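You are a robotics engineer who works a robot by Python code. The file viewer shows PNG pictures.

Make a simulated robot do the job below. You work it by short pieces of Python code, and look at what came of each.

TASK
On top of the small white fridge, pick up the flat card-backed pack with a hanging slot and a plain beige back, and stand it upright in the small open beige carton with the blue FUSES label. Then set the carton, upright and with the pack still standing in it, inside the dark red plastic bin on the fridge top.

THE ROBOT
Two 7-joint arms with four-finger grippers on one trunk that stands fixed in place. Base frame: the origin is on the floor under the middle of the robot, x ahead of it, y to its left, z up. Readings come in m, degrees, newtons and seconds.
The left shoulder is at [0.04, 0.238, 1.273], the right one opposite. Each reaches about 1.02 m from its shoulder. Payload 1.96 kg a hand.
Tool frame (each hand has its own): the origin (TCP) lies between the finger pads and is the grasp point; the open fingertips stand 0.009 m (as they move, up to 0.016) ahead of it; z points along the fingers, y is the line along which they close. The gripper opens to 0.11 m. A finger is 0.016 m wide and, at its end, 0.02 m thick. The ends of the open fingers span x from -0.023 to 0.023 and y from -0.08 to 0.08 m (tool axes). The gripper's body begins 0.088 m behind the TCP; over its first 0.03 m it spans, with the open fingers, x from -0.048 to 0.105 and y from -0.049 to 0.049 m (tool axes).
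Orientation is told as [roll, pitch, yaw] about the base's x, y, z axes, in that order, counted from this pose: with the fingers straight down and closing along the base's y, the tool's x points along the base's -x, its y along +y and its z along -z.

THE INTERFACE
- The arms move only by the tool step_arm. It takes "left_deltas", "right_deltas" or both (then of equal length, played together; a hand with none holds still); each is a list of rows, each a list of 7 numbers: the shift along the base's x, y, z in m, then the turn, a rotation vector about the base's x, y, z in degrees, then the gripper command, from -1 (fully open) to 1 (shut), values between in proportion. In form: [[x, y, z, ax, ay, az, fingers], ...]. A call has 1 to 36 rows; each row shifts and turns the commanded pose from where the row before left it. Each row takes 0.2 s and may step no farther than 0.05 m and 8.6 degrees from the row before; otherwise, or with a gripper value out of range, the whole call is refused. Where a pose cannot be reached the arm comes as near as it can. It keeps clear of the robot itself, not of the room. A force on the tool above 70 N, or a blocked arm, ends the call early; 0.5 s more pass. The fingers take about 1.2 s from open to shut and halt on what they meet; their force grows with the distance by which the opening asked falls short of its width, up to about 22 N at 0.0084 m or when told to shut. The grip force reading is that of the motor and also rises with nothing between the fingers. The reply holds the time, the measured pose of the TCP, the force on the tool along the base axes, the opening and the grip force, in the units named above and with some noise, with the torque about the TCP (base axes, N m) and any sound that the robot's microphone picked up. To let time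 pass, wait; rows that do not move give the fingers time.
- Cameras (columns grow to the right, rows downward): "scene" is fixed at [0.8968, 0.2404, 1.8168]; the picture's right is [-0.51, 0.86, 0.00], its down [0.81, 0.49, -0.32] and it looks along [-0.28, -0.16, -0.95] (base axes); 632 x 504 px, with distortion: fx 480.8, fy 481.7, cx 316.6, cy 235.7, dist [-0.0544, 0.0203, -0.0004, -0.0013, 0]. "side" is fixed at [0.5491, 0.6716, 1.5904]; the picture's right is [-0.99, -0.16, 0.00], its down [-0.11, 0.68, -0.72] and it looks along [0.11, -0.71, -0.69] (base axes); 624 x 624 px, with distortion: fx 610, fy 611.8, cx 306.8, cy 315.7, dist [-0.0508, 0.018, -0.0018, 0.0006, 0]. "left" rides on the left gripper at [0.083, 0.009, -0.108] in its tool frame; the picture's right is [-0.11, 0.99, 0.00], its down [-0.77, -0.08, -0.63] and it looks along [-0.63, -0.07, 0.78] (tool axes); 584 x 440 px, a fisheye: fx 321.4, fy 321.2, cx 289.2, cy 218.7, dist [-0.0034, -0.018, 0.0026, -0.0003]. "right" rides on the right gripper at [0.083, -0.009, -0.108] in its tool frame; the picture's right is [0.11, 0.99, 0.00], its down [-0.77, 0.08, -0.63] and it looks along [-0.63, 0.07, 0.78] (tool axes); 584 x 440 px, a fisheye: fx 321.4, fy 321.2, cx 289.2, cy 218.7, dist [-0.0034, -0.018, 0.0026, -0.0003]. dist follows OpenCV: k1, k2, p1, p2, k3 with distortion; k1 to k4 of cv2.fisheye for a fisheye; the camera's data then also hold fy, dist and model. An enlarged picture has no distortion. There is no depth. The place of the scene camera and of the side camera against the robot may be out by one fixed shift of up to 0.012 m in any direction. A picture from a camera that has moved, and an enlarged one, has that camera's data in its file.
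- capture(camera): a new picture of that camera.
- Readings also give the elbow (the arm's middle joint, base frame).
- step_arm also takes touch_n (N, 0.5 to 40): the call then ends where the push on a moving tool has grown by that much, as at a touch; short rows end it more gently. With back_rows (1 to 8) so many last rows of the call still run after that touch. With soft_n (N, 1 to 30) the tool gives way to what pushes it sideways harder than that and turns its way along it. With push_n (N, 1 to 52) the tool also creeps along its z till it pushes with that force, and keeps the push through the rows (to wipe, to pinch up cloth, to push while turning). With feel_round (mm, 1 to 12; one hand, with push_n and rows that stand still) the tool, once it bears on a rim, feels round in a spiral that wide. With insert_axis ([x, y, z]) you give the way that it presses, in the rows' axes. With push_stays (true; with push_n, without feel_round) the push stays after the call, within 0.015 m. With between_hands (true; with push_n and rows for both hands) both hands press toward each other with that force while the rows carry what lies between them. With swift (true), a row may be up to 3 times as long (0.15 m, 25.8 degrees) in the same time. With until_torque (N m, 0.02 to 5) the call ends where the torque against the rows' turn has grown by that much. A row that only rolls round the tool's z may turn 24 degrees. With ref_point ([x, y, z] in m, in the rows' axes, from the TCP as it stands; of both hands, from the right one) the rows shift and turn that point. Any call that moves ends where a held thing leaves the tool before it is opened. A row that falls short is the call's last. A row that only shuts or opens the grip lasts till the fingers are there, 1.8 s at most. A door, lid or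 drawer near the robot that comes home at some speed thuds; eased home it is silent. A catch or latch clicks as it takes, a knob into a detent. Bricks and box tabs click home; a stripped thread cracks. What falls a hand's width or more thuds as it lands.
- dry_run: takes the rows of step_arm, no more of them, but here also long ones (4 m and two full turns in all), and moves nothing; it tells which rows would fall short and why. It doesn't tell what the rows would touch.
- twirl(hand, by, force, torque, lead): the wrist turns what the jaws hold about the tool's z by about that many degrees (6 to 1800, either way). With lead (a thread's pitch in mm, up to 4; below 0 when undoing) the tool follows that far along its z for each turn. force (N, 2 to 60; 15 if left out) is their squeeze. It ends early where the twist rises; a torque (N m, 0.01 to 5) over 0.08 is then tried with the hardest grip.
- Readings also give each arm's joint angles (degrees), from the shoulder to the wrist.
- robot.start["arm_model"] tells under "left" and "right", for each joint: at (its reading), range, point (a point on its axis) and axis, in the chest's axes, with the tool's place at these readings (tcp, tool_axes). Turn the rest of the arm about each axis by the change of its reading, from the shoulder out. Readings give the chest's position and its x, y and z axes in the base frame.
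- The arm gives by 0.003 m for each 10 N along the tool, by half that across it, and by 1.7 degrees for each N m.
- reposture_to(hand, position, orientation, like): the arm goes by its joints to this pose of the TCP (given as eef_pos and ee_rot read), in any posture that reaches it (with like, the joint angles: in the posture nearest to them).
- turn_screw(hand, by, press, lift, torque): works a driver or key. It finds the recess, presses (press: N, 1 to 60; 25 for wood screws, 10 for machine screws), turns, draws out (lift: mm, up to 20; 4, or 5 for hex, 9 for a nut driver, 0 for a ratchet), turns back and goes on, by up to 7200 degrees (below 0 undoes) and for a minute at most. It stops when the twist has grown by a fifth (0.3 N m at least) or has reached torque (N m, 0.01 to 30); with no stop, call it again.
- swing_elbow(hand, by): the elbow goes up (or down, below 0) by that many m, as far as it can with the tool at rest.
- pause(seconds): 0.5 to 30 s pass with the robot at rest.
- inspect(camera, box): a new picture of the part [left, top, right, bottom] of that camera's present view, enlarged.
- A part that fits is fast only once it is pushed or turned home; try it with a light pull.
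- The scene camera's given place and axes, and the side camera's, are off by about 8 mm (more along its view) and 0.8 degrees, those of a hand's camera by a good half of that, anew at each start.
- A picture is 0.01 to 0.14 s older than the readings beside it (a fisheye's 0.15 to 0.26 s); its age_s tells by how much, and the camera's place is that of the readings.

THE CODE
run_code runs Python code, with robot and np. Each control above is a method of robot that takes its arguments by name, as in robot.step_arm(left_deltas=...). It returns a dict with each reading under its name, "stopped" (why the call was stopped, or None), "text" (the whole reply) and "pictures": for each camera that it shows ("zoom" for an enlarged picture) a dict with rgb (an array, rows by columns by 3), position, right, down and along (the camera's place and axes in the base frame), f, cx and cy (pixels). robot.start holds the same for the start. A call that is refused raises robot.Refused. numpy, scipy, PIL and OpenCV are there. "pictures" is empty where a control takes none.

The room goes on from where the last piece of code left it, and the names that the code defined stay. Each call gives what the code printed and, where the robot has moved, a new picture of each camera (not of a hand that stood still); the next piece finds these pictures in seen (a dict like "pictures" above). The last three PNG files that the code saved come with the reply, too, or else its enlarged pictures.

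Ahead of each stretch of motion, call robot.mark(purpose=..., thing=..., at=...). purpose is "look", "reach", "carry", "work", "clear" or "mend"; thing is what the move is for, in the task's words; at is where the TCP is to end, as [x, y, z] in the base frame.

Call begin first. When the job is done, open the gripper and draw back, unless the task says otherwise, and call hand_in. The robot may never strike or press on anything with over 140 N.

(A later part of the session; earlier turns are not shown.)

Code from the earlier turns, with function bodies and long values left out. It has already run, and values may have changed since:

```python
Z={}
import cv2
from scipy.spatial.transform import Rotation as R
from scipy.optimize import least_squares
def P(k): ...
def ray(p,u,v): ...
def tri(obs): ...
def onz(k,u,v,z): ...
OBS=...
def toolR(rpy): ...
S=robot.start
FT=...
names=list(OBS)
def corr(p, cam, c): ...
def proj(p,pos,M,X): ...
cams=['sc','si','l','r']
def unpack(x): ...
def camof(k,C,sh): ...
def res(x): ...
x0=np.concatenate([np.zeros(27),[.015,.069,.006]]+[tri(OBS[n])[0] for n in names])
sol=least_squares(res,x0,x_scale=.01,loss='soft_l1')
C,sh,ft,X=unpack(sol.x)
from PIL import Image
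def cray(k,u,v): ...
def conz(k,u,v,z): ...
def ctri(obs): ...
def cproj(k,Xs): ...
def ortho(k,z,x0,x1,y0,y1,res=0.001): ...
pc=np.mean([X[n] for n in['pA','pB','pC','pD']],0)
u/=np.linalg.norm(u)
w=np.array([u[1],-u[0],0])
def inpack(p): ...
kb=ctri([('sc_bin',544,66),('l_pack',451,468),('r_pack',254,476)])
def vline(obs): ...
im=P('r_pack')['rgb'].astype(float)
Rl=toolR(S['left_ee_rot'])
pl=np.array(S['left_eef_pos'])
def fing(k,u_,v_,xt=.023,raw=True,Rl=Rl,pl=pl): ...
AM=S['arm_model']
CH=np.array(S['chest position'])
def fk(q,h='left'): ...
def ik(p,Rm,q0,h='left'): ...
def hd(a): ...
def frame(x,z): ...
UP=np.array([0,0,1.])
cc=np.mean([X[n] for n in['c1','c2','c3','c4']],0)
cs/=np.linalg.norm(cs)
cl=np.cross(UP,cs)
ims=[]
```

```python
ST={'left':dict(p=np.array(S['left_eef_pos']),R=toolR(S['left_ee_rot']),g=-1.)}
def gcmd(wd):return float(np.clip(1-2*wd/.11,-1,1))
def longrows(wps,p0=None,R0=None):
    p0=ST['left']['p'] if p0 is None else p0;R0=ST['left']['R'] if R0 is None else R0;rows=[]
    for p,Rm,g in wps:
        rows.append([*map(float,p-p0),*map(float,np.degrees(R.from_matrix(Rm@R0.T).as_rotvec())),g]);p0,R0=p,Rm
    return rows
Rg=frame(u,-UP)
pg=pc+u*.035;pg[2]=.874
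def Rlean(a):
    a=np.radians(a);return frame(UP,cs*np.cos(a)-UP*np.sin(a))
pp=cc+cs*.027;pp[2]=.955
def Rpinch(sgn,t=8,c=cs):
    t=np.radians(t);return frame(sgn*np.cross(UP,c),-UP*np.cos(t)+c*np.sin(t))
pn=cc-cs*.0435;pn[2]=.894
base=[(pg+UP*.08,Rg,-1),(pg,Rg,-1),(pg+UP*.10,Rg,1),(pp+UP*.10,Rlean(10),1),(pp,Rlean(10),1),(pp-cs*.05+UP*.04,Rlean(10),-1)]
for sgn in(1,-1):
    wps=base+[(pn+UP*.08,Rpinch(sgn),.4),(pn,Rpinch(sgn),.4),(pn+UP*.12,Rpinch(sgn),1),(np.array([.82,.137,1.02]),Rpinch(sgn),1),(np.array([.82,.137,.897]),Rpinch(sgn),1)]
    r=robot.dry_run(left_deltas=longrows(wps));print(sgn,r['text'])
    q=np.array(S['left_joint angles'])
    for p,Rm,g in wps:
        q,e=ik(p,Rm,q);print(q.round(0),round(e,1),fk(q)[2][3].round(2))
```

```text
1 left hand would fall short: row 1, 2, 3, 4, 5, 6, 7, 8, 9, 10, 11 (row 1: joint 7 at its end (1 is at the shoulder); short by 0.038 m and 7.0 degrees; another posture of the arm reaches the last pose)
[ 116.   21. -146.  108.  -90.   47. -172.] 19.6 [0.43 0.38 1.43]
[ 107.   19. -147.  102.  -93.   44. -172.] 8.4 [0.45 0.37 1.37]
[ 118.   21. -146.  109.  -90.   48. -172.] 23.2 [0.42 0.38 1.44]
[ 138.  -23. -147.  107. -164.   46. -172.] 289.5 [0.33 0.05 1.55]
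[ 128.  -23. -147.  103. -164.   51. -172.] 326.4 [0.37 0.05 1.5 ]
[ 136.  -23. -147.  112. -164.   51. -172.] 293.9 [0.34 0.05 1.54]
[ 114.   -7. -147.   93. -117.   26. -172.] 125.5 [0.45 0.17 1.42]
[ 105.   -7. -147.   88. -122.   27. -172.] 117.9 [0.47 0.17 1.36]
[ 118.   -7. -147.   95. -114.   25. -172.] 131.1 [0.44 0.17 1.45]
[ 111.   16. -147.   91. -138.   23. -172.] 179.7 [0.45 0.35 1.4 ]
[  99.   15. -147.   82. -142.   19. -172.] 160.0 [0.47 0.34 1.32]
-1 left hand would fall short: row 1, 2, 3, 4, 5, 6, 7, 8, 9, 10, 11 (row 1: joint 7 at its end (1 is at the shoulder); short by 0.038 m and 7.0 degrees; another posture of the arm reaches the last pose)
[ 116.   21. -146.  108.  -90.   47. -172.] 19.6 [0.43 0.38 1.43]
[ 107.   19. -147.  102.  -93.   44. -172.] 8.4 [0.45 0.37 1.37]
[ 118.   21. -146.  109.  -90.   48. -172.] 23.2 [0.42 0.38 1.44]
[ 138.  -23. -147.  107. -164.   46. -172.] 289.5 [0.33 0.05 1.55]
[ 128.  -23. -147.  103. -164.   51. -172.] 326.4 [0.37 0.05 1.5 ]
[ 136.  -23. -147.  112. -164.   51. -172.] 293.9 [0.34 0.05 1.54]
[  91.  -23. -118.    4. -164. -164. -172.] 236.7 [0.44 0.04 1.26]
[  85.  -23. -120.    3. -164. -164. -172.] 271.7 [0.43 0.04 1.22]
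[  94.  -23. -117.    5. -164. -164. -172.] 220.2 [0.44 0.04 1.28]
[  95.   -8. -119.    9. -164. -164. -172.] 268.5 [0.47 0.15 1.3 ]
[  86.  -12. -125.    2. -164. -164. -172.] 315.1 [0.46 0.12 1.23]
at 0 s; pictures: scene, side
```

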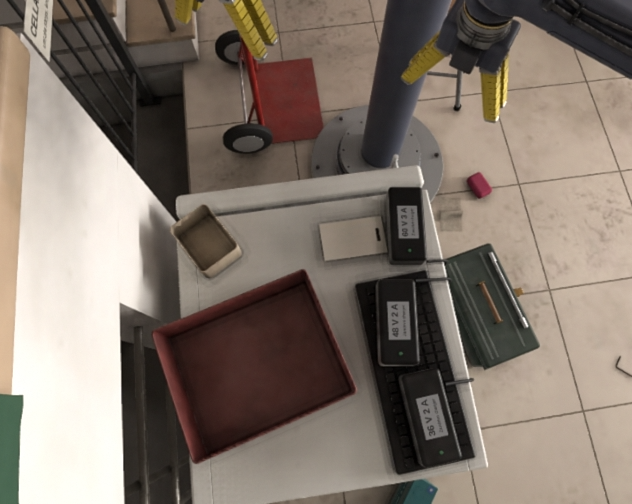

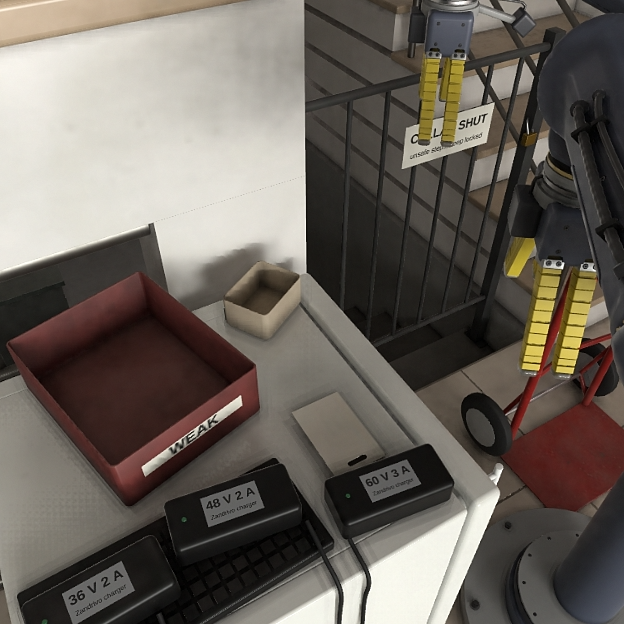

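```python
ST['right']=dict(p=np.array(S['right_eef_pos']),R=toolR(S['right_ee_rot']),g=-1.)
def Rtr(s,lean=10,s2=None):
    # roll clockwise and pitch forward together
    s2=s if s2 is None else s2
    h0=np.degrees(np.arctan2(u[1],u[0]));h1=np.degrees(np.arctan2(cs[1],cs[0]))
    Rr=frame(hd(h0+(h1-h0)*s),-UP)
    return R.from_rotvec(-cl*np.radians((90-lean)*s2)).as_matrix()@Rr
print(np.abs(Rtr(1)-Rlean(10)).max())
wps=[(pg+UP*.08,Rg,-1),(pg,Rg,-1),(pg+UP*.10,Rg,1)]
for s in np.linspace(.125,1,8):
    wps.append(((pg+UP*.14)*(1-s)+(pp+UP*.10)*s,Rtr(s),1))
wps+=[(pp,Rlean(10),1),(pp-cs*.05+UP*.04,Rlean(10),-1),(np.array([.6,-.15,1.1]),Rlean(30),-1)]
r=robot.dry_run(right_deltas=longrows(wps,ST['right']['p'],ST['right']['R']));print(r['text'])
q=np.array(S['right_joint angles'])
for p,Rm,g in wps:
    q,e=ik(p,Rm,q,'right');print(q.round(0),round(e,1),fk(q,'right')[2][3].round(2),fk(q,'right')[2][5].round(2))
for sgn in(1,-1):
    wps=[(pn+UP*.08,Rpinch(sgn),.4),(pn,Rpinch(sgn),.4),(pn+UP*.12,Rpinch(sgn),1),(np.array([.82,.137,1.02]),Rpinch(sgn),1),(np.array([.82,.137,.897]),Rpinch(sgn),1)]
    r=robot.dry_run(left_deltas=longrows(wps));print(sgn,r['text'])
    q=np.array(S['left_joint angles'])
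    for p,Rm,g in wps:
        q,e=ik(p,Rm,q);print(q.round(0),round(e,1),fk(q)[2][3].round(2))
print('sign',ctri([('sc_0',27,0+1),('si_0',405,126)]),ctri([('sc_0',24,36),('si_0',405,126)]),ctri([('sc_0',49,62),('si_0',402,170)]))
# wall plane
wn=np.array([-.6243,.7812,0]);w0=np.array([.9386,-.1129,1.011])
def onplane(k,u_,v_,n,p0):
    o,d=cray(k,u_,v_);return o+d*((p0-o)@n)/(d@n)
print('gate top',onplane('si_0',310,107,wn,w0-wn*.03),onplane('si_0',548,47,wn,w0-wn*.03),'wall cap',onplane('si_0',0,45,wn,w0),onplane('si_0',240,0,wn,w0),onplane('sc_0',30,45,wn,w0))
print('carton to wall',(cc-w0)@wn,(X['c2']-w0)@wn,(pn-w0)@wn)
```

```text
1.6653345369377348e-16
right hand would fall short: row 11, 12, 13, 14 (row 11: joint 3, 5 at its end (1 is at the shoulder); short by 0.04 m and 19.0 degrees; another posture of the arm reaches the last pose)
[  78.   -8.  -87.   70. -138.  110.  -87.] 0.0 [ 0.47 -0.15  1.19] [0.57 0.18 1.18]
[  72.   -9.  -89.   65. -141.  104.  -87.] 0.0 [ 0.45 -0.14  1.14] [0.57 0.18 1.1 ]
[  80.   -8.  -86.   71. -137.  111.  -87.] 0.0 [ 0.47 -0.15  1.2 ] [0.57 0.18 1.2 ]
[  84.   -4.  -86.   78. -146.  117.  -68.] 0.0 [ 0.48 -0.17  1.23] [0.56 0.16 1.24]
[  84.   -1.  -87.   83. -157.  120.  -50.] 0.0 [ 0.48 -0.2   1.23] [0.55 0.14 1.24]
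[  85.    3.  -91.   88. -164.  119.  -29.] 0.0 [ 0.48 -0.23  1.24] [0.54 0.11 1.23]
[  91.    5. -101.   92. -164.  112.   -2.] 0.0 [ 0.48 -0.25  1.27] [0.54 0.09 1.21]
[  98.    6. -114.   94. -164.  104.   29.] 0.0 [ 0.48 -0.25  1.32] [0.54 0.06 1.19]
[ 105.    3. -129.   95. -164.   97.   62.] 0.0 [ 0.47 -0.23  1.36] [0.54 0.03 1.16]
[ 110.   -4. -145.   95. -164.   90.   98.] 0.0 [ 0.46 -0.19  1.4 ] [0.55 0.   1.13]
[ 109.   -4. -147.   89. -164.   91.  114.] 38.7 [ 0.47 -0.19  1.39] [ 0.59 -0.    1.13]
[  98.   -5. -147.   78. -164.   90.  113.] 60.9 [ 0.48 -0.18  1.3 ] [0.6  0.01 1.04]
[ 105.   -7. -147.   91. -164.   98.  116.] 55.1 [ 0.47 -0.16  1.36] [0.55 0.02 1.08]
[ 123.    9. -142.  129. -164.   98.  120.] 0.0 [ 0.42 -0.29  1.49] [ 0.41 -0.08  1.21]
1 left hand would fall short: row 1, 2, 3, 4, 5 (row 1: joint 7 at its end (1 is at the shoulder); short by 0.252 m and 60.0 degrees; another posture of the arm reaches the last pose)
[ 114.   -7. -147.   93. -117.   26. -172.] 125.5 [0.45 0.17 1.42]
[ 105.   -7. -147.   88. -122.   27. -172.] 117.9 [0.47 0.17 1.36]
[ 118.   -7. -147.   95. -114.   25. -172.] 131.1 [0.44 0.17 1.45]
[ 111.   16. -147.   91. -138.   23. -172.] 179.7 [0.45 0.35 1.4 ]
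[  99.   15. -147.   82. -142.   19. -172.] 160.0 [0.47 0.34 1.32]
-1 every row is in reach
[  81.    0.  -86.   59. -135.  100.  -82.] 0.0 [0.48 0.21 1.21]
[  75.   -1.  -86.   54. -137.   93.  -81.] 0.0 [0.47 0.2  1.16]
[  85.    0.  -85.   60. -134.  103.  -83.] 0.0 [0.48 0.21 1.24]
[  86.   12.  -84.   43. -128.   99. -110.] 0.0 [0.48 0.3  1.25]
[  77.    8.  -83.   35. -129.   89. -110.] 0.0 [0.47 0.27 1.18]
sign (array([ 0.52104318, -0.75569751,  0.92502286]), [32.8, 32.8]) (array([ 0.54710503, -0.78601337,  0.87777344]), [6.4, 6.4]) (array([ 0.53720383, -0.8025707 ,  0.7482611 ]), [0.2, 0.2])
gate top [ 0.71127343 -0.33297257  1.12742964] [ 0.26666521 -0.68828352  1.12995363] wall cap [ 1.0486011  -0.02499205  1.32716386] [ 0.79443203 -0.22811257  1.3282556 ] [ 0.71669686 -0.29023503  1.31090908]
carton to wall 0.12833730708712862 0.0640516246665444 0.1654995996297151
at 0 s; pictures: scene, side
```

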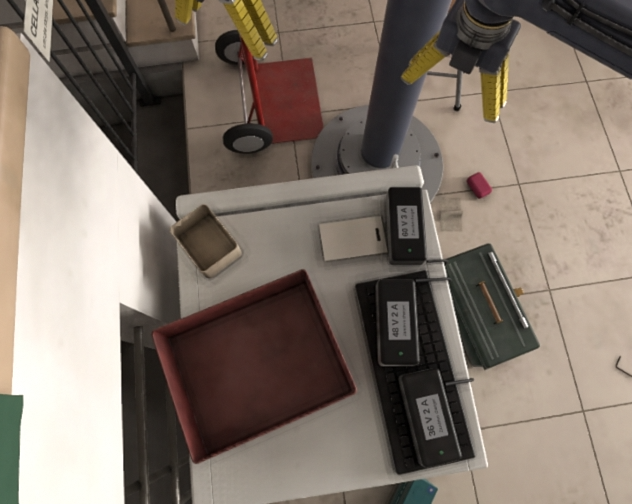

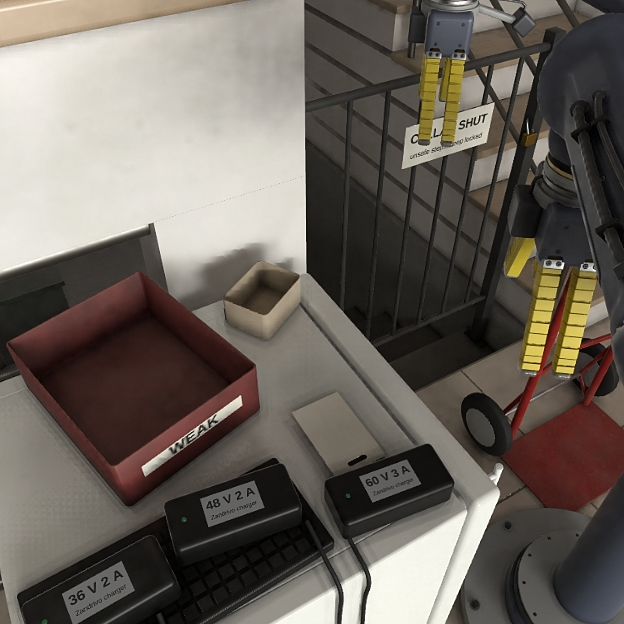

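```python
import time
def rot(a,t):return R.from_rotvec(a*t).as_matrix()
def fkj(q,h):
    m=AM[h];Rr=np.eye(3);t=np.zeros(3);pts=[];axs=[]
    for i in range(7):
        a=AX[h][i];p=PT[h][i]
        pts.append(Rr@p+t+CH);axs.append(Rr@a)
        th=np.radians(q[i]-m['at'][i]);K=KK[h][i];E=np.eye(3)+np.sin(th)*K+(1-np.cos(th))*K@K
        t=t+Rr@(p-E@p);Rr=Rr@E
    return Rr@TC[h]+t+CH,Rr@TA[h],np.array(pts),np.array(axs)
AX={h:[np.array(a)/np.linalg.norm(a) for a in AM[h]['axis']] for h in AM};PT={h:np.array(AM[h]['point']) for h in AM}
KK={h:[np.array([[0,-a[2],a[1]],[a[2],0,-a[0]],[-a[1],a[0],0]]) for a in AX[h]] for h in AM}
TC={h:np.array(AM[h]['tcp']) for h in AM};TA={h:np.array(AM[h]['tool_axes']).T for h in AM}
def ik2(p,Rm,q0,h,n=60):
    rg=np.array(AM[h]['range']);q=np.array(q0,float)
    for _ in range(n):
        a,b,pts,axs=fkj(q,h);e=np.r_[p-a,cv2.Rodrigues(Rm@b.T)[0][:,0]*.3]
        if np.linalg.norm(e)<2e-4:break
        J=np.r_[np.cross(axs,a-pts).T,axs.T*.3]
        for _2 in range(3):
            dq=np.degrees(J.T@np.linalg.solve(J@J.T+1e-4*np.eye(6),e))
            bad=((q<=rg[:,0])&(dq<0))|((q>=rg[:,1])&(dq>0))
            if not bad.any():break
            J[:,bad]=0
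        dq*=min(1,25/np.abs(dq).max());q=np.clip(q+dq,rg[:,0],rg[:,1])
    return q,np.linalg.norm(e)
rng=np.random.default_rng(0)
def sols(p,Rm,h,n=60):
    rg=np.array(AM[h]['range']);out=[]
    for _ in range(n):
        q0=rng.uniform(rg[:,0],rg[:,1]);q0[:4]=[rng.uniform(30,120),rng.uniform(-10,60),rng.uniform(-120,0),80]
        q,e=ik2(p,Rm,q0,h)
        if e<1e-3:out.append(q)
    out.sort(key=lambda q:(q[5]>0,q[2]));res_=[]
    for q in out:
        if not res_ or np.abs(q-res_[-1]).max()>15:res_.append(q)
    return res_
np.set_printoptions(suppress=True,linewidth=150)
for h in['left','right']:
    for nm,p,Rm in[('pick',pg,Rg),('place',pp,Rlean(10))]:
        print(h,nm)
        for q in sols(p,Rm,h):print('  ',q.round(0),fkj(q,h)[2][3].round(2))
```

```text
left pick
code12:26: RuntimeWarning: divide by zero encountered in scalar divide
  dq*=min(1,25/np.abs(dq).max());q=np.clip(q+dq,rg[:,0],rg[:,1])
   [ 106.   20. -146.  100.  114.  -45.   27.] [0.45 0.37 1.37]
   [  91.   32. -119.  100.  106.  -73.   37.] [0.43 0.45 1.27]
   [  81.   36. -103.  100.  105.  -87.   41.] [0.41 0.47 1.21]
   [  66.   36.  -81.  100.  104. -107.   45.] [0.39 0.47 1.12]
   [  55.   33.  -64.  100.  105. -123.   49.] [0.36 0.46 1.06]
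   [  39.   21.  -35.  100.  116. -164.   65.] [0.32 0.38 0.96]
   [  84.   35. -108.  100. -123.   83.  172.] [0.42 0.47 1.22]
   [  67.   36.  -83.  100. -142.  105.  159.] [0.39 0.47 1.13]
   [  56.   34.  -66.  100. -159.  121.  145.] [0.37 0.46 1.07]
   [ 42.  24. -41. 100. 164. 152. 112.] [0.33 0.4  0.98]
left place
   [  93.   -7. -147.   78.   16.  -71.  -12.] [0.48 0.16 1.27]
   [  86.    1. -131.   78.    9.  -69.  -28.] [0.48 0.22 1.22]
   [ 64.  10. -93.  78.  -5. -59. -67.] [0.44 0.28 1.08]
   [ 55.   9. -78.  78.  -8. -54. -82.] [0.41 0.28 1.03]
   [ 46.   6. -63.  78. -11. -49. -99.] [0.37 0.25 0.98]
   [  39.    1.  -49.   78.  -11.  -43. -117.] [0.34 0.22 0.94]
   [  30.  -11.  -27.   78.   -6.  -36. -151.] [0.28 0.14 0.91]
   [  87.   -0. -133.   78.  152.   70.  115.] [0.48 0.21 1.23]
   [  77.    7. -114.   78.  147.   65.   98.] [0.47 0.26 1.16]
   [ 60.  10. -86.  78. 143.  57.  75.] [0.42 0.28 1.05]
   [ 49.   7. -67.  78. 143.  50.  59.] [0.38 0.26 0.99]
   [ 40.   2. -52.  78. 146.  44.  43.] [0.34 0.23 0.95]
right pick
   [ 100.  -21. -140.   65.  144.  -57.  134.] [ 0.44 -0.06  1.31]
   [  93.  -15. -126.   65.  128.  -69.  144.] [ 0.46 -0.1   1.27]
   [  80.  -10. -104.   65.  112.  -90.  155.] [ 0.46 -0.13  1.19]
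   [  45.  -21.  -41.   65.   75. -145.  158.] [ 0.35 -0.06  1.01]
   [ 101.  -23. -144.   65.  -60.   54.  -78.] [ 0.44 -0.05  1.32]
   [  93.  -16. -127.   65.  -87.   67.  -73.] [ 0.46 -0.09  1.28]
   [  87.  -12. -115.   65. -104.   78.  -74.] [ 0.47 -0.12  1.24]
   [  78.   -9. -101.   65. -125.   93.  -80.] [ 0.46 -0.14  1.18]
   [  65.   -9.  -78.   65. -157.  115.  -95.] [ 0.43 -0.13  1.1 ]
   [  52.  -15.  -54.   65.  163.  136. -121.] [ 0.38 -0.1   1.03]
   [  44.  -23.  -37.   65.  132.  147. -142.] [ 0.34 -0.05  1.  ]
right place
   [  94.   -1. -147.   83.   56. -101.   -3.] [ 0.48 -0.21  1.27]
   [  81.   11. -121.   83.   41. -109.  -21.] [ 0.47 -0.3   1.19]
   [  64.   16.  -92.   83.   20. -107.  -44.] [ 0.43 -0.33  1.08]
   [  54.   15.  -76.   83.    7. -101.  -58.] [ 0.4  -0.32  1.02]
   [ 42.  10. -56.  83. -10. -91. -77.] [ 0.35 -0.29  0.96]
   [ 34.   3. -40.  83. -24. -79. -92.] [ 0.31 -0.24  0.92]
   [  26.  -11.  -17.   83.  -42.  -59. -114.] [ 0.26 -0.14  0.9 ]
   [  72.   15. -106.   83.  140.  109.   77.] [ 0.45 -0.32  1.13]
   [ 63.  16. -91.  83. 131. 106.  67.] [ 0.43 -0.33  1.07]
   [ 46.  13. -64.  83. 119.  95.  53.] [ 0.37 -0.31  0.98]
   [ 37.   6. -46.  83. 113.  84.  46.] [ 0.32 -0.26  0.93]
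   [ 27. -10. -19.  83. 107.  61.  36.] [ 0.26 -0.15  0.9 ]
at 0 s; pictures: none, as the robot has not moved
```

```python
q0=np.array(S['left_joint angles'])
ppre=pg+UP*.13
qpre,e=ik2(ppre,Rg,[90,40,-95,105,105,-95,45],'left');print(qpre.round(0),e)
for s in np.linspace(0,1,11):
    q=q0+(qpre-q0)*s;a,b,pts,_=fkj(q,'left');print(round(s,1),a.round(3),b[:,2].round(2),pts[5].round(2),pts[3].round(2))
print()
wps=[(pg,Rg),(pg+UP*.10,Rg)]
for s in np.linspace(.125,1,8):
    wps.append(((pg+UP*.14)*(1-s)+(pp+UP*.10)*s,Rtr(s)))
wps+=[(pp,Rlean(10)),(pp-cs*.05+UP*.04,Rlean(10)),(pn+UP*.08,Rpinch(1)),(pn,Rpinch(1)),(pn+UP*.12,Rpinch(1)),(np.array([.82,.137,1.02]),Rpinch(1)),(np.array([.82,.137,.897]),Rpinch(1))]
q=qpre
for p,Rm in wps:
    q,e=ik2(p,Rm,q,'left');print(q.round(0),round(e,4),fkj(q,'left')[2][3].round(2),fkj(q,'left')[2][5].round(2))
def rpy(Rm):return R.from_matrix(Rm@np.diag([-1.,1,-1])).as_euler('xyz',degrees=True)
print(rpy(Rg))
```

```text
[ 91.  38. -98. 105. 120. -99.  46.] 4.012578978847255e-05
0.0 [0.399 0.2   1.179] [-0. -0. -1.] [0.4  0.2  1.41] [0.35 0.54 1.36]
0.1 [0.366 0.134 1.183] [-0.23 -0.28 -0.93] [0.42 0.2  1.4 ] [0.36 0.53 1.35]
0.2 [0.345 0.066 1.219] [-0.41 -0.56 -0.72] [0.44 0.19 1.38] [0.37 0.53 1.34]
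0.3 [0.36  0.007 1.276] [-0.43 -0.81 -0.4 ] [0.46 0.19 1.37] [0.37 0.52 1.34]
0.4 [ 0.421 -0.031  1.326] [-0.25 -0.96 -0.11] [0.48 0.19 1.35] [0.38 0.52 1.33]
0.5 [ 0.515 -0.041  1.341] [ 0.08 -1.    0.03] [0.5  0.19 1.33] [0.39 0.51 1.32]
0.6 [ 0.61  -0.022  1.303] [ 0.42 -0.9  -0.06] [0.51 0.18 1.32] [0.39 0.51 1.31]
0.7 [0.671 0.02  1.222] [ 0.62 -0.71 -0.32] [0.53 0.18 1.3 ] [0.4 0.5 1.3]
0.8 [0.679 0.076 1.126] [ 0.59 -0.47 -0.66] [0.54 0.18 1.28] [0.4  0.5  1.29]
0.9 [0.638 0.132 1.046] [ 0.35 -0.22 -0.91] [0.56 0.18 1.25] [0.41 0.49 1.29]
1.0 [0.572 0.182 1.004] [-0.  0. -1.] [0.57 0.18 1.23] [0.41 0.48 1.28]

[ 78.  36. -98. 100. 105. -92.  42.] 0.0 [0.41 0.47 1.19] [0.57 0.18 1.1 ]
[ 88.  38. -98. 104. 116. -98.  46.] 0.0001 [0.41 0.48 1.25] [0.57 0.18 1.2 ]
[ 88.  36. -92. 107. 110. -98.  31.] 0.0001 [0.42 0.47 1.26] [0.56 0.16 1.24]
[ 84.  34. -87. 108.  98. -95.  15.] 0.0001 [0.42 0.46 1.23] [0.55 0.14 1.24]
[ 81.  31. -84. 108.  85. -92.  -1.] 0.0002 [0.43 0.44 1.21] [0.54 0.11 1.23]
[ 78.  28. -84. 107.  71. -87. -18.] 0.0002 [0.44 0.42 1.19] [0.54 0.09 1.21]
[ 77.  25. -86. 105.  56. -81. -33.] 0.0002 [0.44 0.4  1.18] [0.54 0.06 1.19]
[ 77.  21. -90. 101.  41. -75. -46.] 0.0001 [0.45 0.37 1.18] [0.54 0.04 1.16]
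[ 78.  17. -95.  95.  26. -70. -56.] 0.0001 [0.46 0.33 1.18] [0.55 0.   1.13]
[  79.   11. -101.   87.   11.  -67.  -62.] 0.0001 [0.47 0.29 1.18] [ 0.57 -0.03  1.09]
[  70.    9. -103.   78.   -1.  -63.  -56.] 0.0002 [0.45 0.27 1.12] [ 0.57 -0.03  0.99]
[  72.   14. -101.   93.    5.  -73.  -59.] 0.0001 [0.45 0.31 1.13] [ 0.52 -0.01  1.03]
[  67.   -5.  -54.   59.   88. -125.  -17.] 0.0 [0.45 0.17 1.12] [ 0.68 -0.07  1.2 ]
[  62.   -6.  -55.   54.   78. -114.  -26.] 0.0001 [0.43 0.17 1.08] [ 0.68 -0.07  1.12]
[  69.   -6.  -50.   60.   92. -132.  -13.] 0.0 [0.46 0.17 1.14] [ 0.68 -0.07  1.24]
[  74.    6.  -41.   43.   84. -122.  -45.] 0.0 [0.47 0.26 1.17] [0.79 0.15 1.25]
[  68.    4.  -44.   35.   73. -103.  -58.] 0.0 [0.46 0.24 1.13] [0.79 0.15 1.12]
[  0.           0.         -51.36710209]
at 0 s; pictures: none, as the robot has not moved
```

```python
ppre=pg.copy();ppre[2]=1.03
qpre,e=ik2(ppre,Rg,[90,40,-95,105,115,-98,45],'left');print(qpre.round(0),e)
robot.mark(purpose='reach',thing='flat card-backed pack',at=[float(v) for v in pg])
try:
    r=robot.reposture_to(hand='left',position=[float(v) for v in ppre],orientation=[float(v) for v in rpy(Rg)],like=[float(v) for v in qpre])
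    print(r['text'])
except robot.Refused as ex:
    print('refused',ex)
```

```text
[  93.   38.  -97.  105.  123. -102.   47.] 2.7807006099292975e-06
time_s: 6.7
left_eef_pos: [0.5716, 0.1838, 1.0309]
left_ee_rot: [-0.1, -0.2, -51.4]
left_force: [0.3, 0.7, -0.1]
left_torque: [-0.01, 0.02, 0.0]
left_width: 0.1098
left_finger_force: 0.1
left_joint angles: [94.2, 38.0, -98.3, 105.5, 122.7, -100.5, 46.7]
left_elbow: [0.406, 0.4864, 1.2946]
right_eef_pos: [0.5073, -0.146, 1.2165]
right_ee_rot: [0.0, 0.0, 1.3]
right_force: [0.4, -0.8, -0.6]
right_torque: [-0.04, 0.02, 0.0]
right_width: 0.1097
right_finger_force: 0.1
right_joint angles: [106.8, 35.7, -85.6, 111.1, -113.6, 121.3, -145.7]
right_elbow: [0.4004, -0.47, 1.3856]
chest position: [-0.0004, 0.0002, 1.2722]
chest axes: [[1.0, 0.0, 0.0], [0.0, 1.0, 0.0], [0.0, 0.0, 1.0]]
at 7 s; pictures: scene, left, side
```

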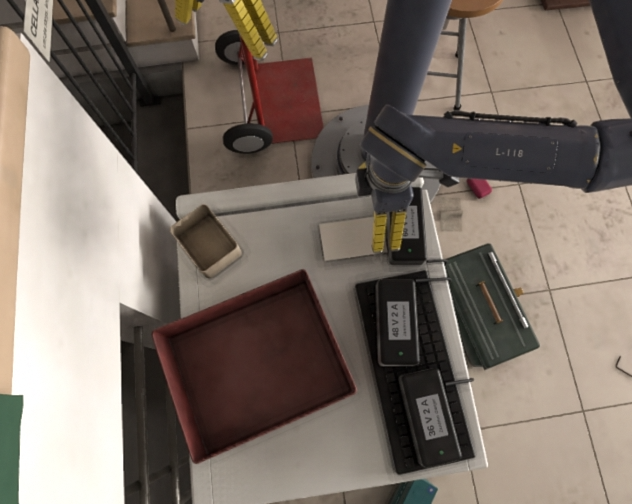

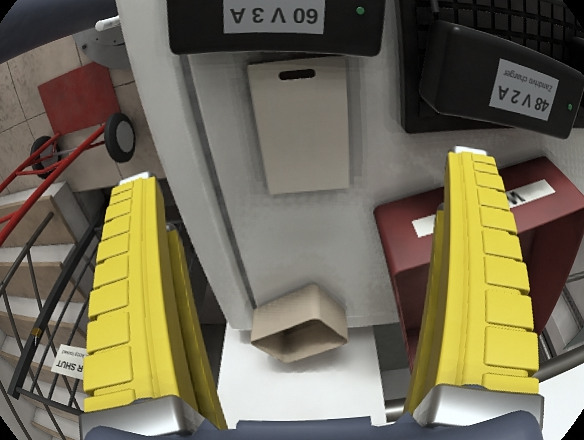

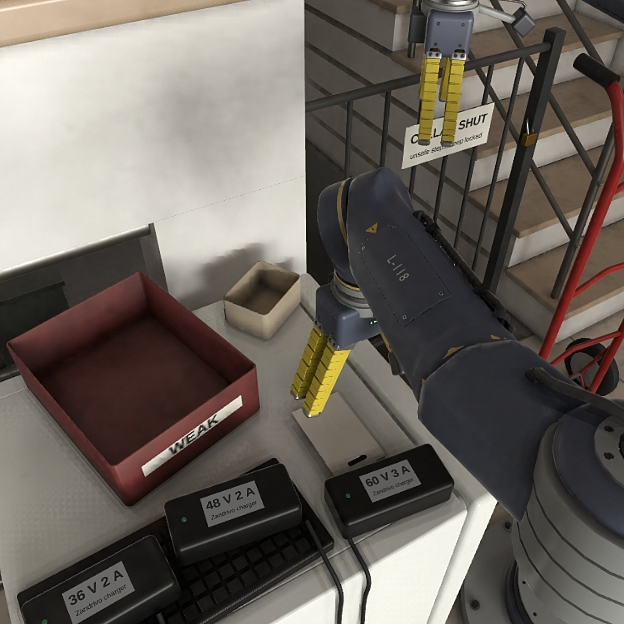

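```python
S1=r
Z['l_pack1']=robot.inspect(camera='left',box=[225,45,375,200])
Z['l_cart1']=robot.inspect(camera='left',box=[240,270,360,375])
Z['si_lf1']=robot.inspect(camera='side',box=[270,310,380,430])
print(cproj('l_pack1',np.array([X[n] for n in['pA','pB','pC','pD','slot']])).round(0))
print(cproj('l_cart1',np.array([X[n] for n in['c1','c2','c3','c4']])).round(0))
```

```text
[[192. 564.]
 [110. 102.]
 [459.  66.]
 [452. 542.]
 [285. 142.]]
[[ 68. 373.]
 [231. 474.]
 [520. 372.]
 [369. 249.]]
at 7 s; pictures: 028_zoom.png, 029_zoom.png, 030_zoom.png
```

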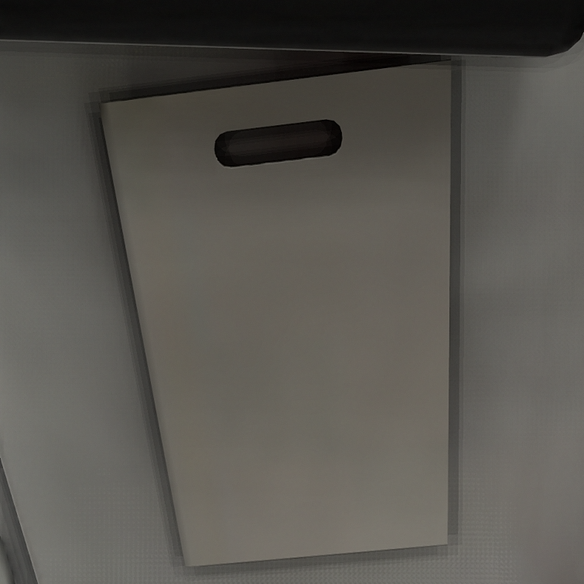

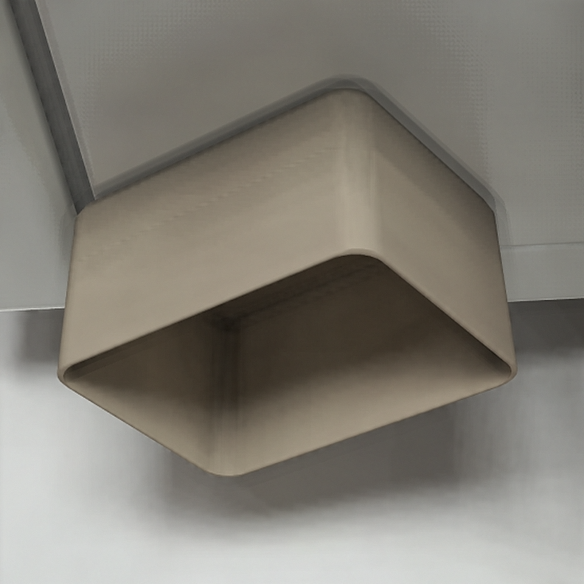

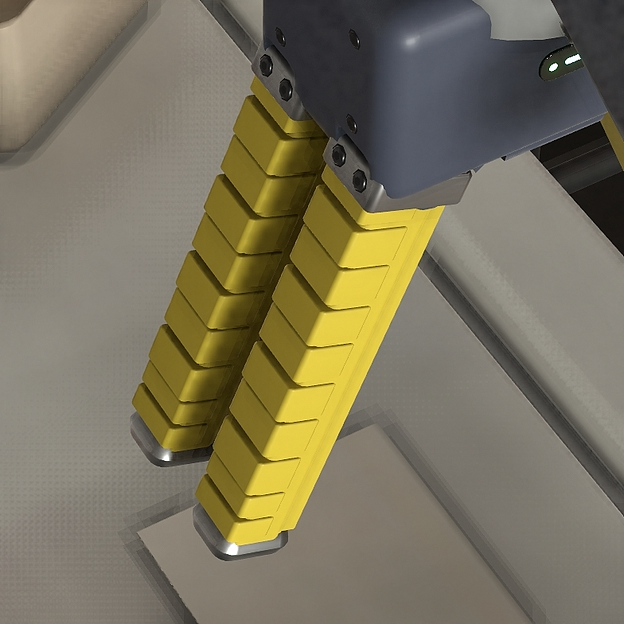

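```python
Z['sc_lf1']=robot.inspect(camera='scene',box=[340,185,440,270])
Z['l_ch1']=robot.inspect(camera='left',box=[200,0,400,110])
Z['l_bin1']=robot.inspect(camera='left',box=[365,140,584,300])
```

```text
at 7 s; pictures: 031_zoom.png, 032_zoom.png, 033_zoom.png
```

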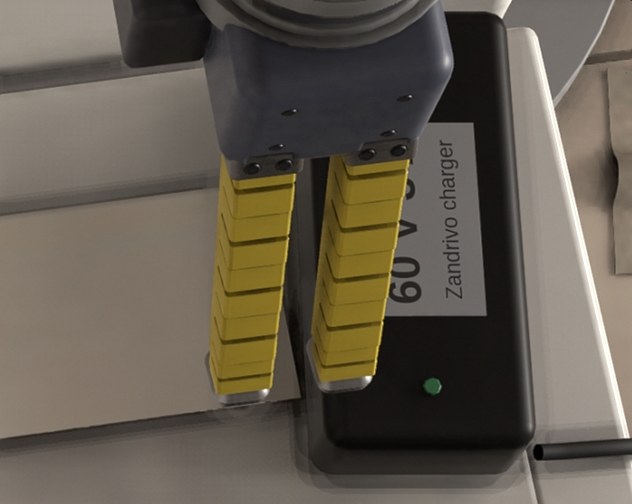

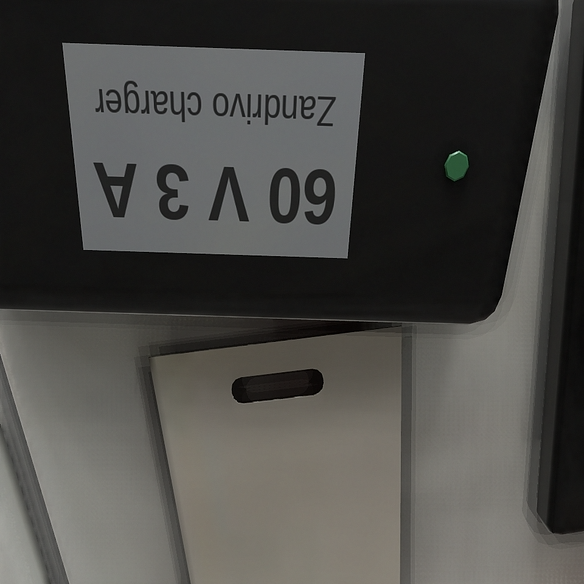

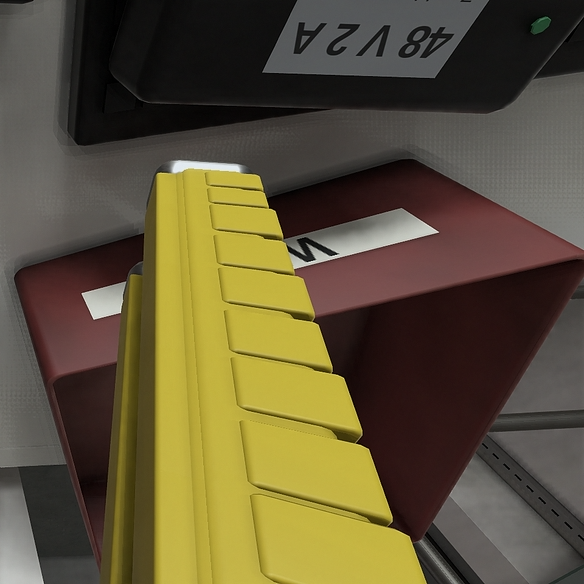

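```python
OBS['pA']+=[('l_pack1',188,566)];OBS['pB']+=[('l_pack1',102,103)];OBS['pC']=[o for o in OBS['pC'] if o[0]!='l_pack']+[('l_pack1',451,62)];OBS['pD']+=[('l_pack1',447,544)];OBS['slot']+=[('l_pack1',279,143)]
OBS['c1']+=[('l_cart1',62,372)];OBS['c2']+=[('l_cart1',226,475)];OBS['c3']+=[('l_cart1',514,372)];OBS['c4']+=[('l_cart1',360,251)]
OBS['lab1']+=[('l_ch1',83,250)];OBS['lab2']+=[('l_ch1',347,258)];OBS['led']+=[('l_ch1',457,165)]
OBS['lab3']=[('sc_pack',601,129),('l_ch1',63,43)];OBS['lab4']=[('sc_pack',612,293),('l_ch1',365,53),('si_pack',443,610)]
OBS['w1']+=[('l_bin1',93,320)];OBS['w2']+=[('l_bin1',82,293)];OBS['w3']+=[('l_bin1',439,233)];OBS['w4']+=[('l_bin1',403,208)];OBS['b1']+=[('l_bin1',52,378)]
FT2=[(S,)+f for f in FT]+[(S1,'left',-1,1,'si_lf1',172,438),(S1,'left',1,1,'si_lf1',241,532),(S1,'left',-1,1,'sc_lf1',240,381),(S1,'left',1,1,'sc_lf1',342,368)]
names=list(OBS)
def res(x):
    C,sh,ft,X=unpack(x);r=[];cache={}
    def cam(k):
        if k not in cache:cache[k]=camof(k,C,sh)
        return cache[k]
    for n in names:
        for k,u_,v_ in OBS[n]:
            pos,M=cam(k);s=1.5 if n[0] in 'pwls' else 4
            r+=list((proj(P(k),pos,M,X[n])-[u_,v_])/s)
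    for SS,h,sx,sy,k,u_,v_ in FT2:
        Xf=np.array(SS[h+'_eef_pos'])+toolR(SS[h+'_ee_rot'])@(ft*[sx,sy,1])
        pos,M=cam(k);r+=list((proj(P(k),pos,M,Xf)-[u_,v_])/7)
    # finger edges in own camera: symmetric, near z=+0.002
    e=[]
    for k,u_,v_ in[('l_f1',355,42),('l_f2',135,57)]:
        pos,M=cam(k);p=P(k);d=M@np.array([(u_-p['cx'])/p['f'],(v_-p['cy'])/p['f'],1]);o=Rl.T@(pos-pl);d=Rl.T@d;e.append(o+d*(.0225-o[0])/d[0])
    r+=[(e[0][1]+e[1][1])/.001,(e[0][2]-e[1][2])/.001,(e[0][2]-.002)/.003]
    for c in cams:
        s=1 if c in('sc','si') else .55
        r+=list(C[c][:3]/(s*np.array([.004,.004,.008])))+list(C[c][3:]/np.radians(.5*s))
    r+=list(sh/.005)+list((ft-[.015,.069,.006])/[.001,.003,.002])
    for g in(['c1','c2','c3','c4'],['b1','b2','b3','b4'],['w1','w3'],['lab1','lab2','lab3','lab4']):
        z=np.array([X[n][2] for n in g]);r+=list((z-z.mean())/.001)
    return np.array(r)
x0=np.concatenate([sol.x[:30]]+[ctri(OBS[n])[0] for n in names])
sol=least_squares(res,x0,x_scale=.01,loss='soft_l1',max_nfev=25)
C,sh,ft,X=unpack(sol.x)
print(sol.cost,sh,ft)
for c in cams:print(c,(C[c][:3]*1000).round(1),np.degrees(C[c][3:]).round(2))
cov=np.linalg.inv(sol.jac.T@sol.jac);sd=np.sqrt(np.diag(cov))[30:].reshape(-1,3)
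for n,s_ in zip(names,sd):print(n,X[n].round(4),(s_*1000).round(1))
print(res(sol.x).round(1))
```

```text
29.67289819251565 [ 0.00076687 -0.00001191  0.00282559] [0.01528601 0.07146485 0.00611069]
sc [ 4.2 -0.5  5.8] [-0.58  0.26  0.06]
si [-2.8 -7.4  0.1] [-0.03 -0.04 -0.13]
l [-5.1  1.9  3. ] [-0.03 -0.75 -0.35]
r [ 1.  -2.3 -1.2] [0.32 0.08 0.13]
pA [0.6013 0.0802 0.8741] [0.6 0.7 2.2]
pB [0.5204 0.1814 0.8744] [0.6 0.6 2.1]
pC [0.5823 0.2307 0.8745] [0.7 0.7 2.3]
pD [0.6635 0.1293 0.8732] [0.7 0.8 2.2]
slot [0.5591 0.1956 0.8735] [0.6 0.7 2.1]
c1 [ 0.6962 -0.1348  0.9111] [1.1 1.6 2.4]
c2 [ 0.7736 -0.1631  0.9111] [1.5 1.8 2.5]
c3 [ 0.812  -0.0571  0.9111] [1.4 1.6 2.5]
c4 [ 0.7348 -0.0292  0.9111] [1.1 1.4 2.4]
b1 [0.717  0.1151 0.9504] [1.9 1.8 2.8]
b2 [ 0.952  -0.0571  0.9502] [2.7 2.5 2.8]
b3 [1.09   0.1319 0.95  ] [2.8 2.3 2.8]
b4 [0.8531 0.3042 0.9502] [2.6 2.  2.8]
led [0.5651 0.2675 0.9012] [0.7 0.8 2.1]
w1 [0.7322 0.1442 0.919 ] [1.3 1.2 2.5]
w2 [0.7331 0.1445 0.895 ] [1.4 1.2 2.7]
w3 [0.8315 0.2794 0.9187] [1.7 1.3 2.5]
w4 [0.8326 0.28   0.894 ] [1.8 1.3 2.7]
lab1 [0.4935 0.2013 0.9006] [0.6 0.6 2. ]
lab2 [0.5538 0.2372 0.9006] [0.7 0.7 2. ]
b1b [0.7159 0.1168 0.8542] [2.2 1.9 3.7]
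lab3 [0.4734 0.2359 0.9008] [0.8 0.7 2.3]
lab4 [0.5335 0.2716 0.9009] [0.7 0.7 2.1]
[-0.   0.5  0.1  0.4 -0.9 -0.   0.4  1.  -0.4 -0.2 -0.5 -0.6  0.   0.4  0.3  0.3  0.2 -0.8  0.2  0.3 -0.1 -1.5 -0.5 -0.1  0.5 -0.2  0.1  0.9  0.2
 -0.3 -0.9 -0.2  0.4  0.1  0.1 -0.3 -0.2  0.5  0.5  0.4  0.6  0.2 -0.   0.2 -0.5  0.5  0.5  0.1 -0.3 -0.2 -0.2 -0.5  0.2  0.3 -0.1 -1.  -1.  -0.4
  0.4 -0.5  0.1 -0.2  0.2 -0.   0.4  0.6 -0.5  0.4  0.2  0.2 -0.   0.3  0.6 -0.4 -0.1 -0.3  0.6 -0.1 -0.3  0.2 -0.   0.3  0.1 -0.5 -0.   0.3  0.2
 -0.2 -0.5 -0.3 -0.  -0.4  0.4 -0.  -0.  -0.6  0.2  0.  -0.   0.3  0.2 -0.7 -0.7 -0.1 -0.1 -0.3 -0.1  0.5  0.5 -0.1  0.1  0.  -0.1 -0.6 -0.2 -0.2
  0.3 -0.6  0.1 -0.  -0.2 -0.2  0.4  0.  -0.1 -0.8 -0.3  0.   0.2 -0.9 -0.3 -0.8  0.2  0.1 -0.1 -0.7  0.2 -0.2 -0.2 -0.2 -1.5 -0.   0.2  0.1 -0.4
 -0.1 -0.1 -0.5  0.4  0.3  0.4  0.5 -0.3 -0.1  0.1  0.2 -0.2 -0.4  0.3 -0.3 -0.  -0.1 -0.1  0.4 -0.2 -0.   0.3  0.2  0.2  0.3  0.5  0.1 -0.9 -0.7
 -0.8 -0.7 -0.2 -1.5 -0.9  0.  -0.4  0.4 -0.4 -0.3 -2.7 -0.3  0.8 -0.7 -0.1  0.  -0.1 -0.3  1.1 -0.8 -0.   1.1 -0.5  1.1  0.4  0.4  0.6  0.3  0.6
 -0.8  0.   1.  -0.1  0.7 -1.2  0.5  0.1 -0.7 -1.9  0.  -0.1 -0.1 -0.3 -2.3  0.9  0.7 -0.1 -2.7 -1.3  0.5 -1.  -0.3  1.2  0.3  0.5  0.2 -0.   0.6
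  0.3  0.8  0.1 -0.  -0.   0.   0.   0.2  0.  -0.2  0.   0.1 -0.1 -0.2 -0.1  0.1  0.1]
at 7 s; pictures: none, as the robot has not moved
```

```python
pc=np.mean([X[n] for n in['pA','pB','pC','pD']],0)
u=(X['pB']-X['pA']+X['pC']-X['pD']);u[2]=0;PL=np.linalg.norm(u)/2;u/=np.linalg.norm(u);w=np.array([u[1],-u[0],0])
cc=np.mean([X[n] for n in['c1','c2','c3','c4']],0)
cs=X['c2']-X['c1']+X['c3']-X['c4'];cs[2]=0;cs/=np.linalg.norm(cs);cl=np.cross(UP,cs)
def onplane(k,u_,v_,n,p0):
    o,d=cray(k,u_,v_);return o+d*((p0-o)@n)/(d@n)
print('carton base z',onplane('l_cart1',200,152,cs,cc-cs*.044),onplane('l_cart1',430,152,cl,cc+cl*.059),onplane('si_cart',200,491,cl,cc+cl*.059))
Rg=frame(u,-UP);pg=pc+u*.036;pg[2]=.872
print(pc,PL,pg,rpy(Rg))
ST['left']=dict(p=ppre.copy(),R=toolR([0,0,-51.36710209]),g=-1.)
from scipy.spatial.transform import Slerp
def rows_from(poses,h='left'):
    p0,R0=ST[h]['p'],ST[h]['R'];rows=[]
    for p,Rm,g in poses:
        rows.append([*map(float,p-p0),*map(float,np.degrees(R.from_matrix(Rm@R0.T).as_rotvec())),float(g)]);p0,R0=p,Rm
    return rows
def ease(n,a=True,b=True):
    t=np.arange(1,n+1)/n
    if a and b:return (1-np.cos(np.pi*t))/2
    if a:return 1-np.cos(np.pi*t/2)
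    if b:return np.sin(np.pi*t/2)
    return t
def line(p1,R1,g1,n,frm=None,a=True,b=True,h='left'):
    p0,R0,g0=frm if frm is not None else (ST[h]['p'],ST[h]['R'],ST[h]['g'])
    rv=R.from_matrix(R1@R0.T).as_rotvec()
    return [(p0+(p1-p0)*s,R.from_rotvec(rv*s).as_matrix()@R0,g1) for s in ease(n,a,b)]
def go(poses,h='left',**kw):
    r=robot.step_arm(**{h+'_deltas':rows_from(poses,h)},**kw)
    if r['stopped']:
        ST[h]=dict(p=np.array(r[h+'_eef_pos']),R=toolR(r[h+'_ee_rot']),g=poses[-1][2])
    else: ST[h]=dict(p=poses[-1][0].copy(),R=poses[-1][1].copy(),g=poses[-1][2])
    print('stopped:',r['stopped'],'t',r['time_s'],{k[len(h)+1:]:r[k] for k in r if k.startswith(h+'_')})
    ex=[l for l in r['text'].split('\n') if not l.startswith(('left_','right_','chest','time_s'))]
    if ex:print(ex)
    return r
robot.mark(purpose='reach',thing='flat card-backed pack',at=[float(v) for v in pg])
r=go(line(pg+UP*.024,Rg,gcmd(.099),7))
r=go(line(pg,Rg,gcmd(.099),5,a=False,b=False),touch_n=6)
```

```text
carton base z [ 0.71211768 -0.08289577  0.8539707 ] [ 0.77276057 -0.0400138   0.85579966] [ 0.77544533 -0.04098923  0.85296464]
[0.59187104 0.15538288 0.87405091] 0.12969079370638043 [0.56938003 0.18349256 0.872     ] [  0.           0.         -51.33613016]
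stopped: None t 8.5 {'eef_pos': [0.5686, 0.1834, 0.8953], 'ee_rot': [-0.1, -0.1, -51.5], 'force': [-0.2, -0.8, 0.5], 'torque': [0.0, 0.01, -0.01], 'width': 0.0995, 'finger_force': 0.4, 'joint angles': [80.6, 36.8, -99.3, 101.8, 106.7, -91.8, 42.6], 'elbow': [0.4075, 0.4794, 1.2074]}
["left joints allow a turn about the tool's z of: [220.0, -130.0]"]
stopped: None t 9.9 {'eef_pos': [0.5699, 0.1835, 0.8719], 'ee_rot': [-0.1, -0.1, -51.5], 'force': [0.1, 0.1, -0.4], 'torque': [0.02, 0.02, -0.02], 'width': 0.0995, 'finger_force': 1.1, 'joint angles': [78.2, 36.4, -99.4, 100.3, 104.1, -90.2, 41.5], 'elbow': [0.4084, 0.4736, 1.1929]}
["left joints allow a turn about the tool's z of: [220.0, -130.0]"]
at 10 s; pictures: scene, left, side
```

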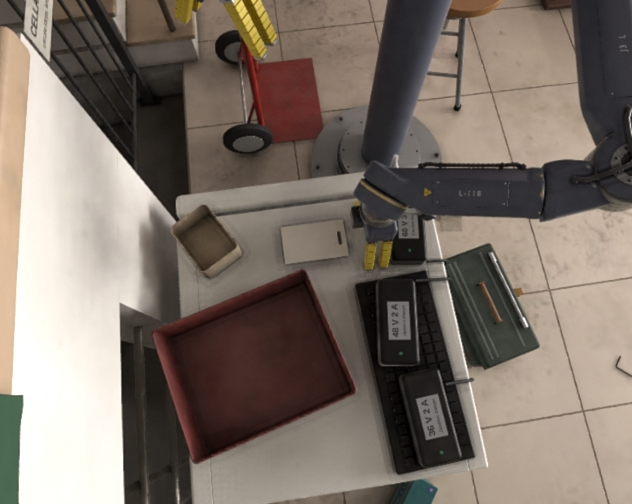

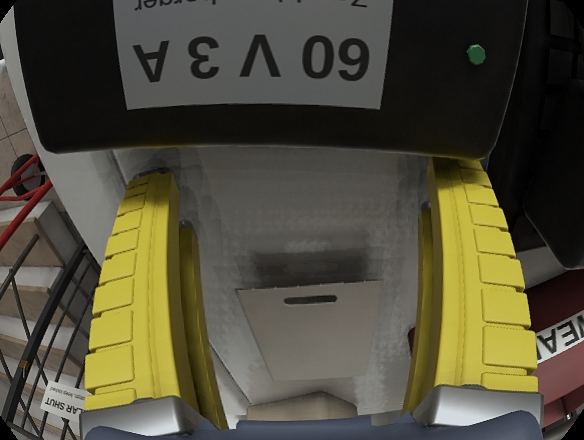

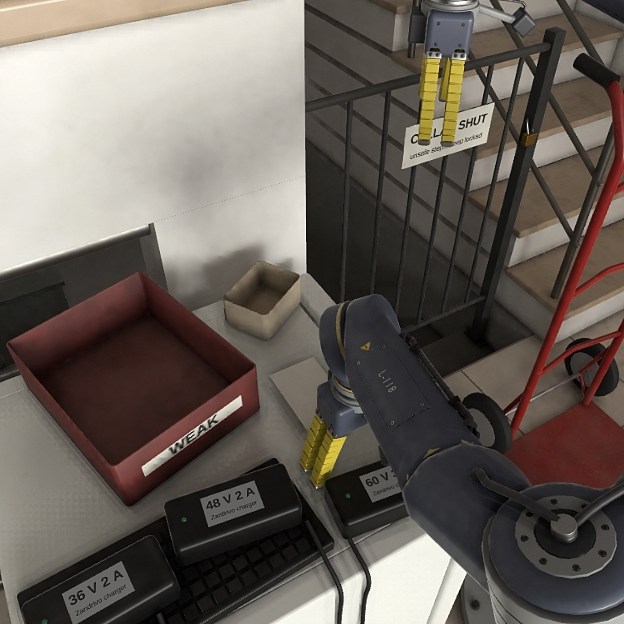

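```python
S2=r
Z['sc_pack2']=robot.inspect(camera='scene',box=[260,195,380,290])
Z['l_pack2']=robot.inspect(camera='left',box=[220,240,400,400])
Z['si_pack2']=robot.inspect(camera='side',box=[250,335,370,455])
```

```text
at 10 s; pictures: 037_zoom.png, 038_zoom.png, 039_zoom.png
```

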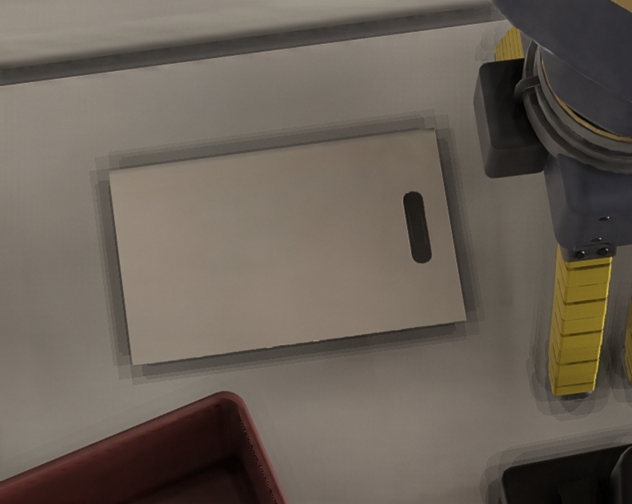

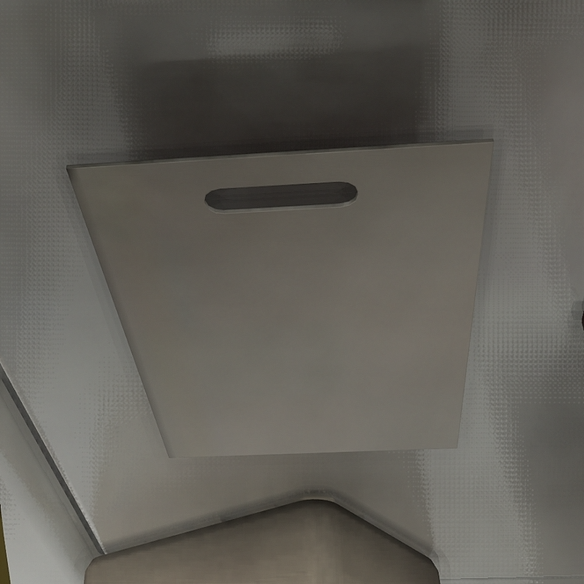

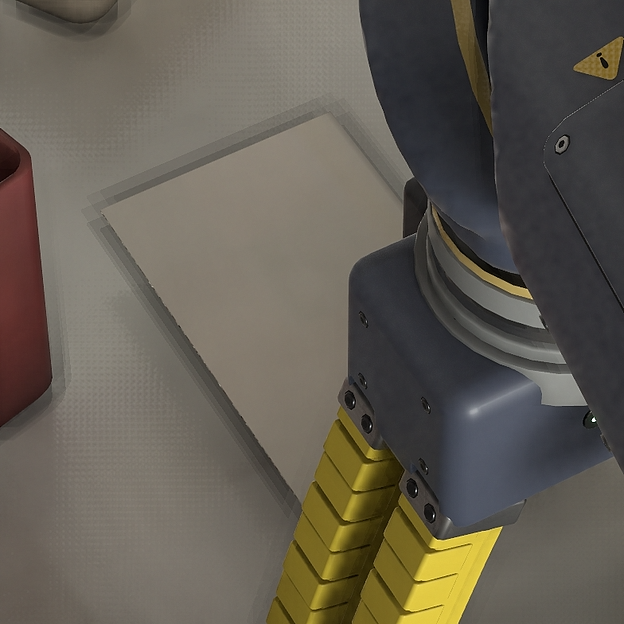

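```python
O2={'qA':[('sc_pack2',110,171),('l_pack2',169,458),('si_pack2',328,113)],'qB':[('sc_pack2',436,129),('l_pack2',67,168)],'qC':[('sc_pack2',466,320),('l_pack2',493,141)],'qD':[('sc_pack2',133,364),('l_pack2',457,448),('si_pack2',102,215)],'slot2':[('sc_pack2',417,228),('l_pack2',281,195)]}
Q={}
for k,o in O2.items():
    Q[k],e=ctri(o);print(k,Q[k].round(4),e,[conz(*oo,.874).round(4)[:2] for oo in o])
Z['l_2']=seen['left'];Z['sc_2']=seen['scene']
print('led pred',cproj('l_2',X['led']),'lab',cproj('l_2',np.array([X['lab1'],X['lab2']])))
a=S['pictures']['scene']['rgb'].astype(float);b=seen['scene']['rgb'].astype(float)
Image.fromarray(np.clip(np.abs(a-b)*3,0,255).astype(np.uint8)).save('a.png')
```

```text
qA [0.6487 0.0154 0.8723] [1.3, 1.5, 0.8] [array([0.6478, 0.0153]), array([0.6465, 0.0219]), array([0.6488, 0.016 ])]
qB [0.5674 0.1175 0.8728] [1.1, 1.1] [array([0.5668, 0.1169]), array([0.5676, 0.1201])]
qC [0.6291 0.1665 0.8722] [0.9, 0.9] [array([0.6291, 0.1659]), array([0.6275, 0.1688])]
qD [0.7101 0.0654 0.8716] [1.4, 1.4, 0.4] [array([0.7099, 0.0646]), array([0.7064, 0.0709]), array([0.7093, 0.0677])]
slot2 [0.6065 0.1316 0.8717] [1.1, 1.1] [array([0.6064, 0.131 ]), array([0.6051, 0.1352])]
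led pred [[478.00775389  52.27888784]] lab [[115.39973463 110.95023925]
 [376.42944545 109.86656002]]
at 10 s; pictures: a.png
```

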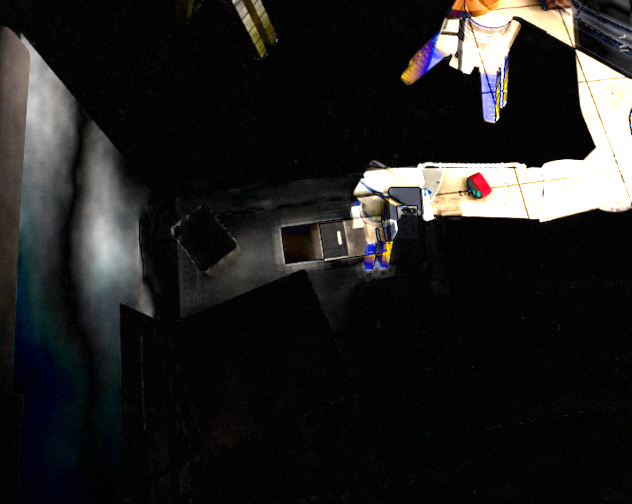

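```python
Z['l_ch2']=robot.inspect(camera='left',box=[110,20,500,170])
print(cproj('l_ch2',np.array([X['lab1'],X['lab2'],X['led']])).round(0))
```

```text
[[ 40. 337.]
 [358. 347.]
 [519. 241.]]
at 10 s; pictures: 040_zoom.png
```

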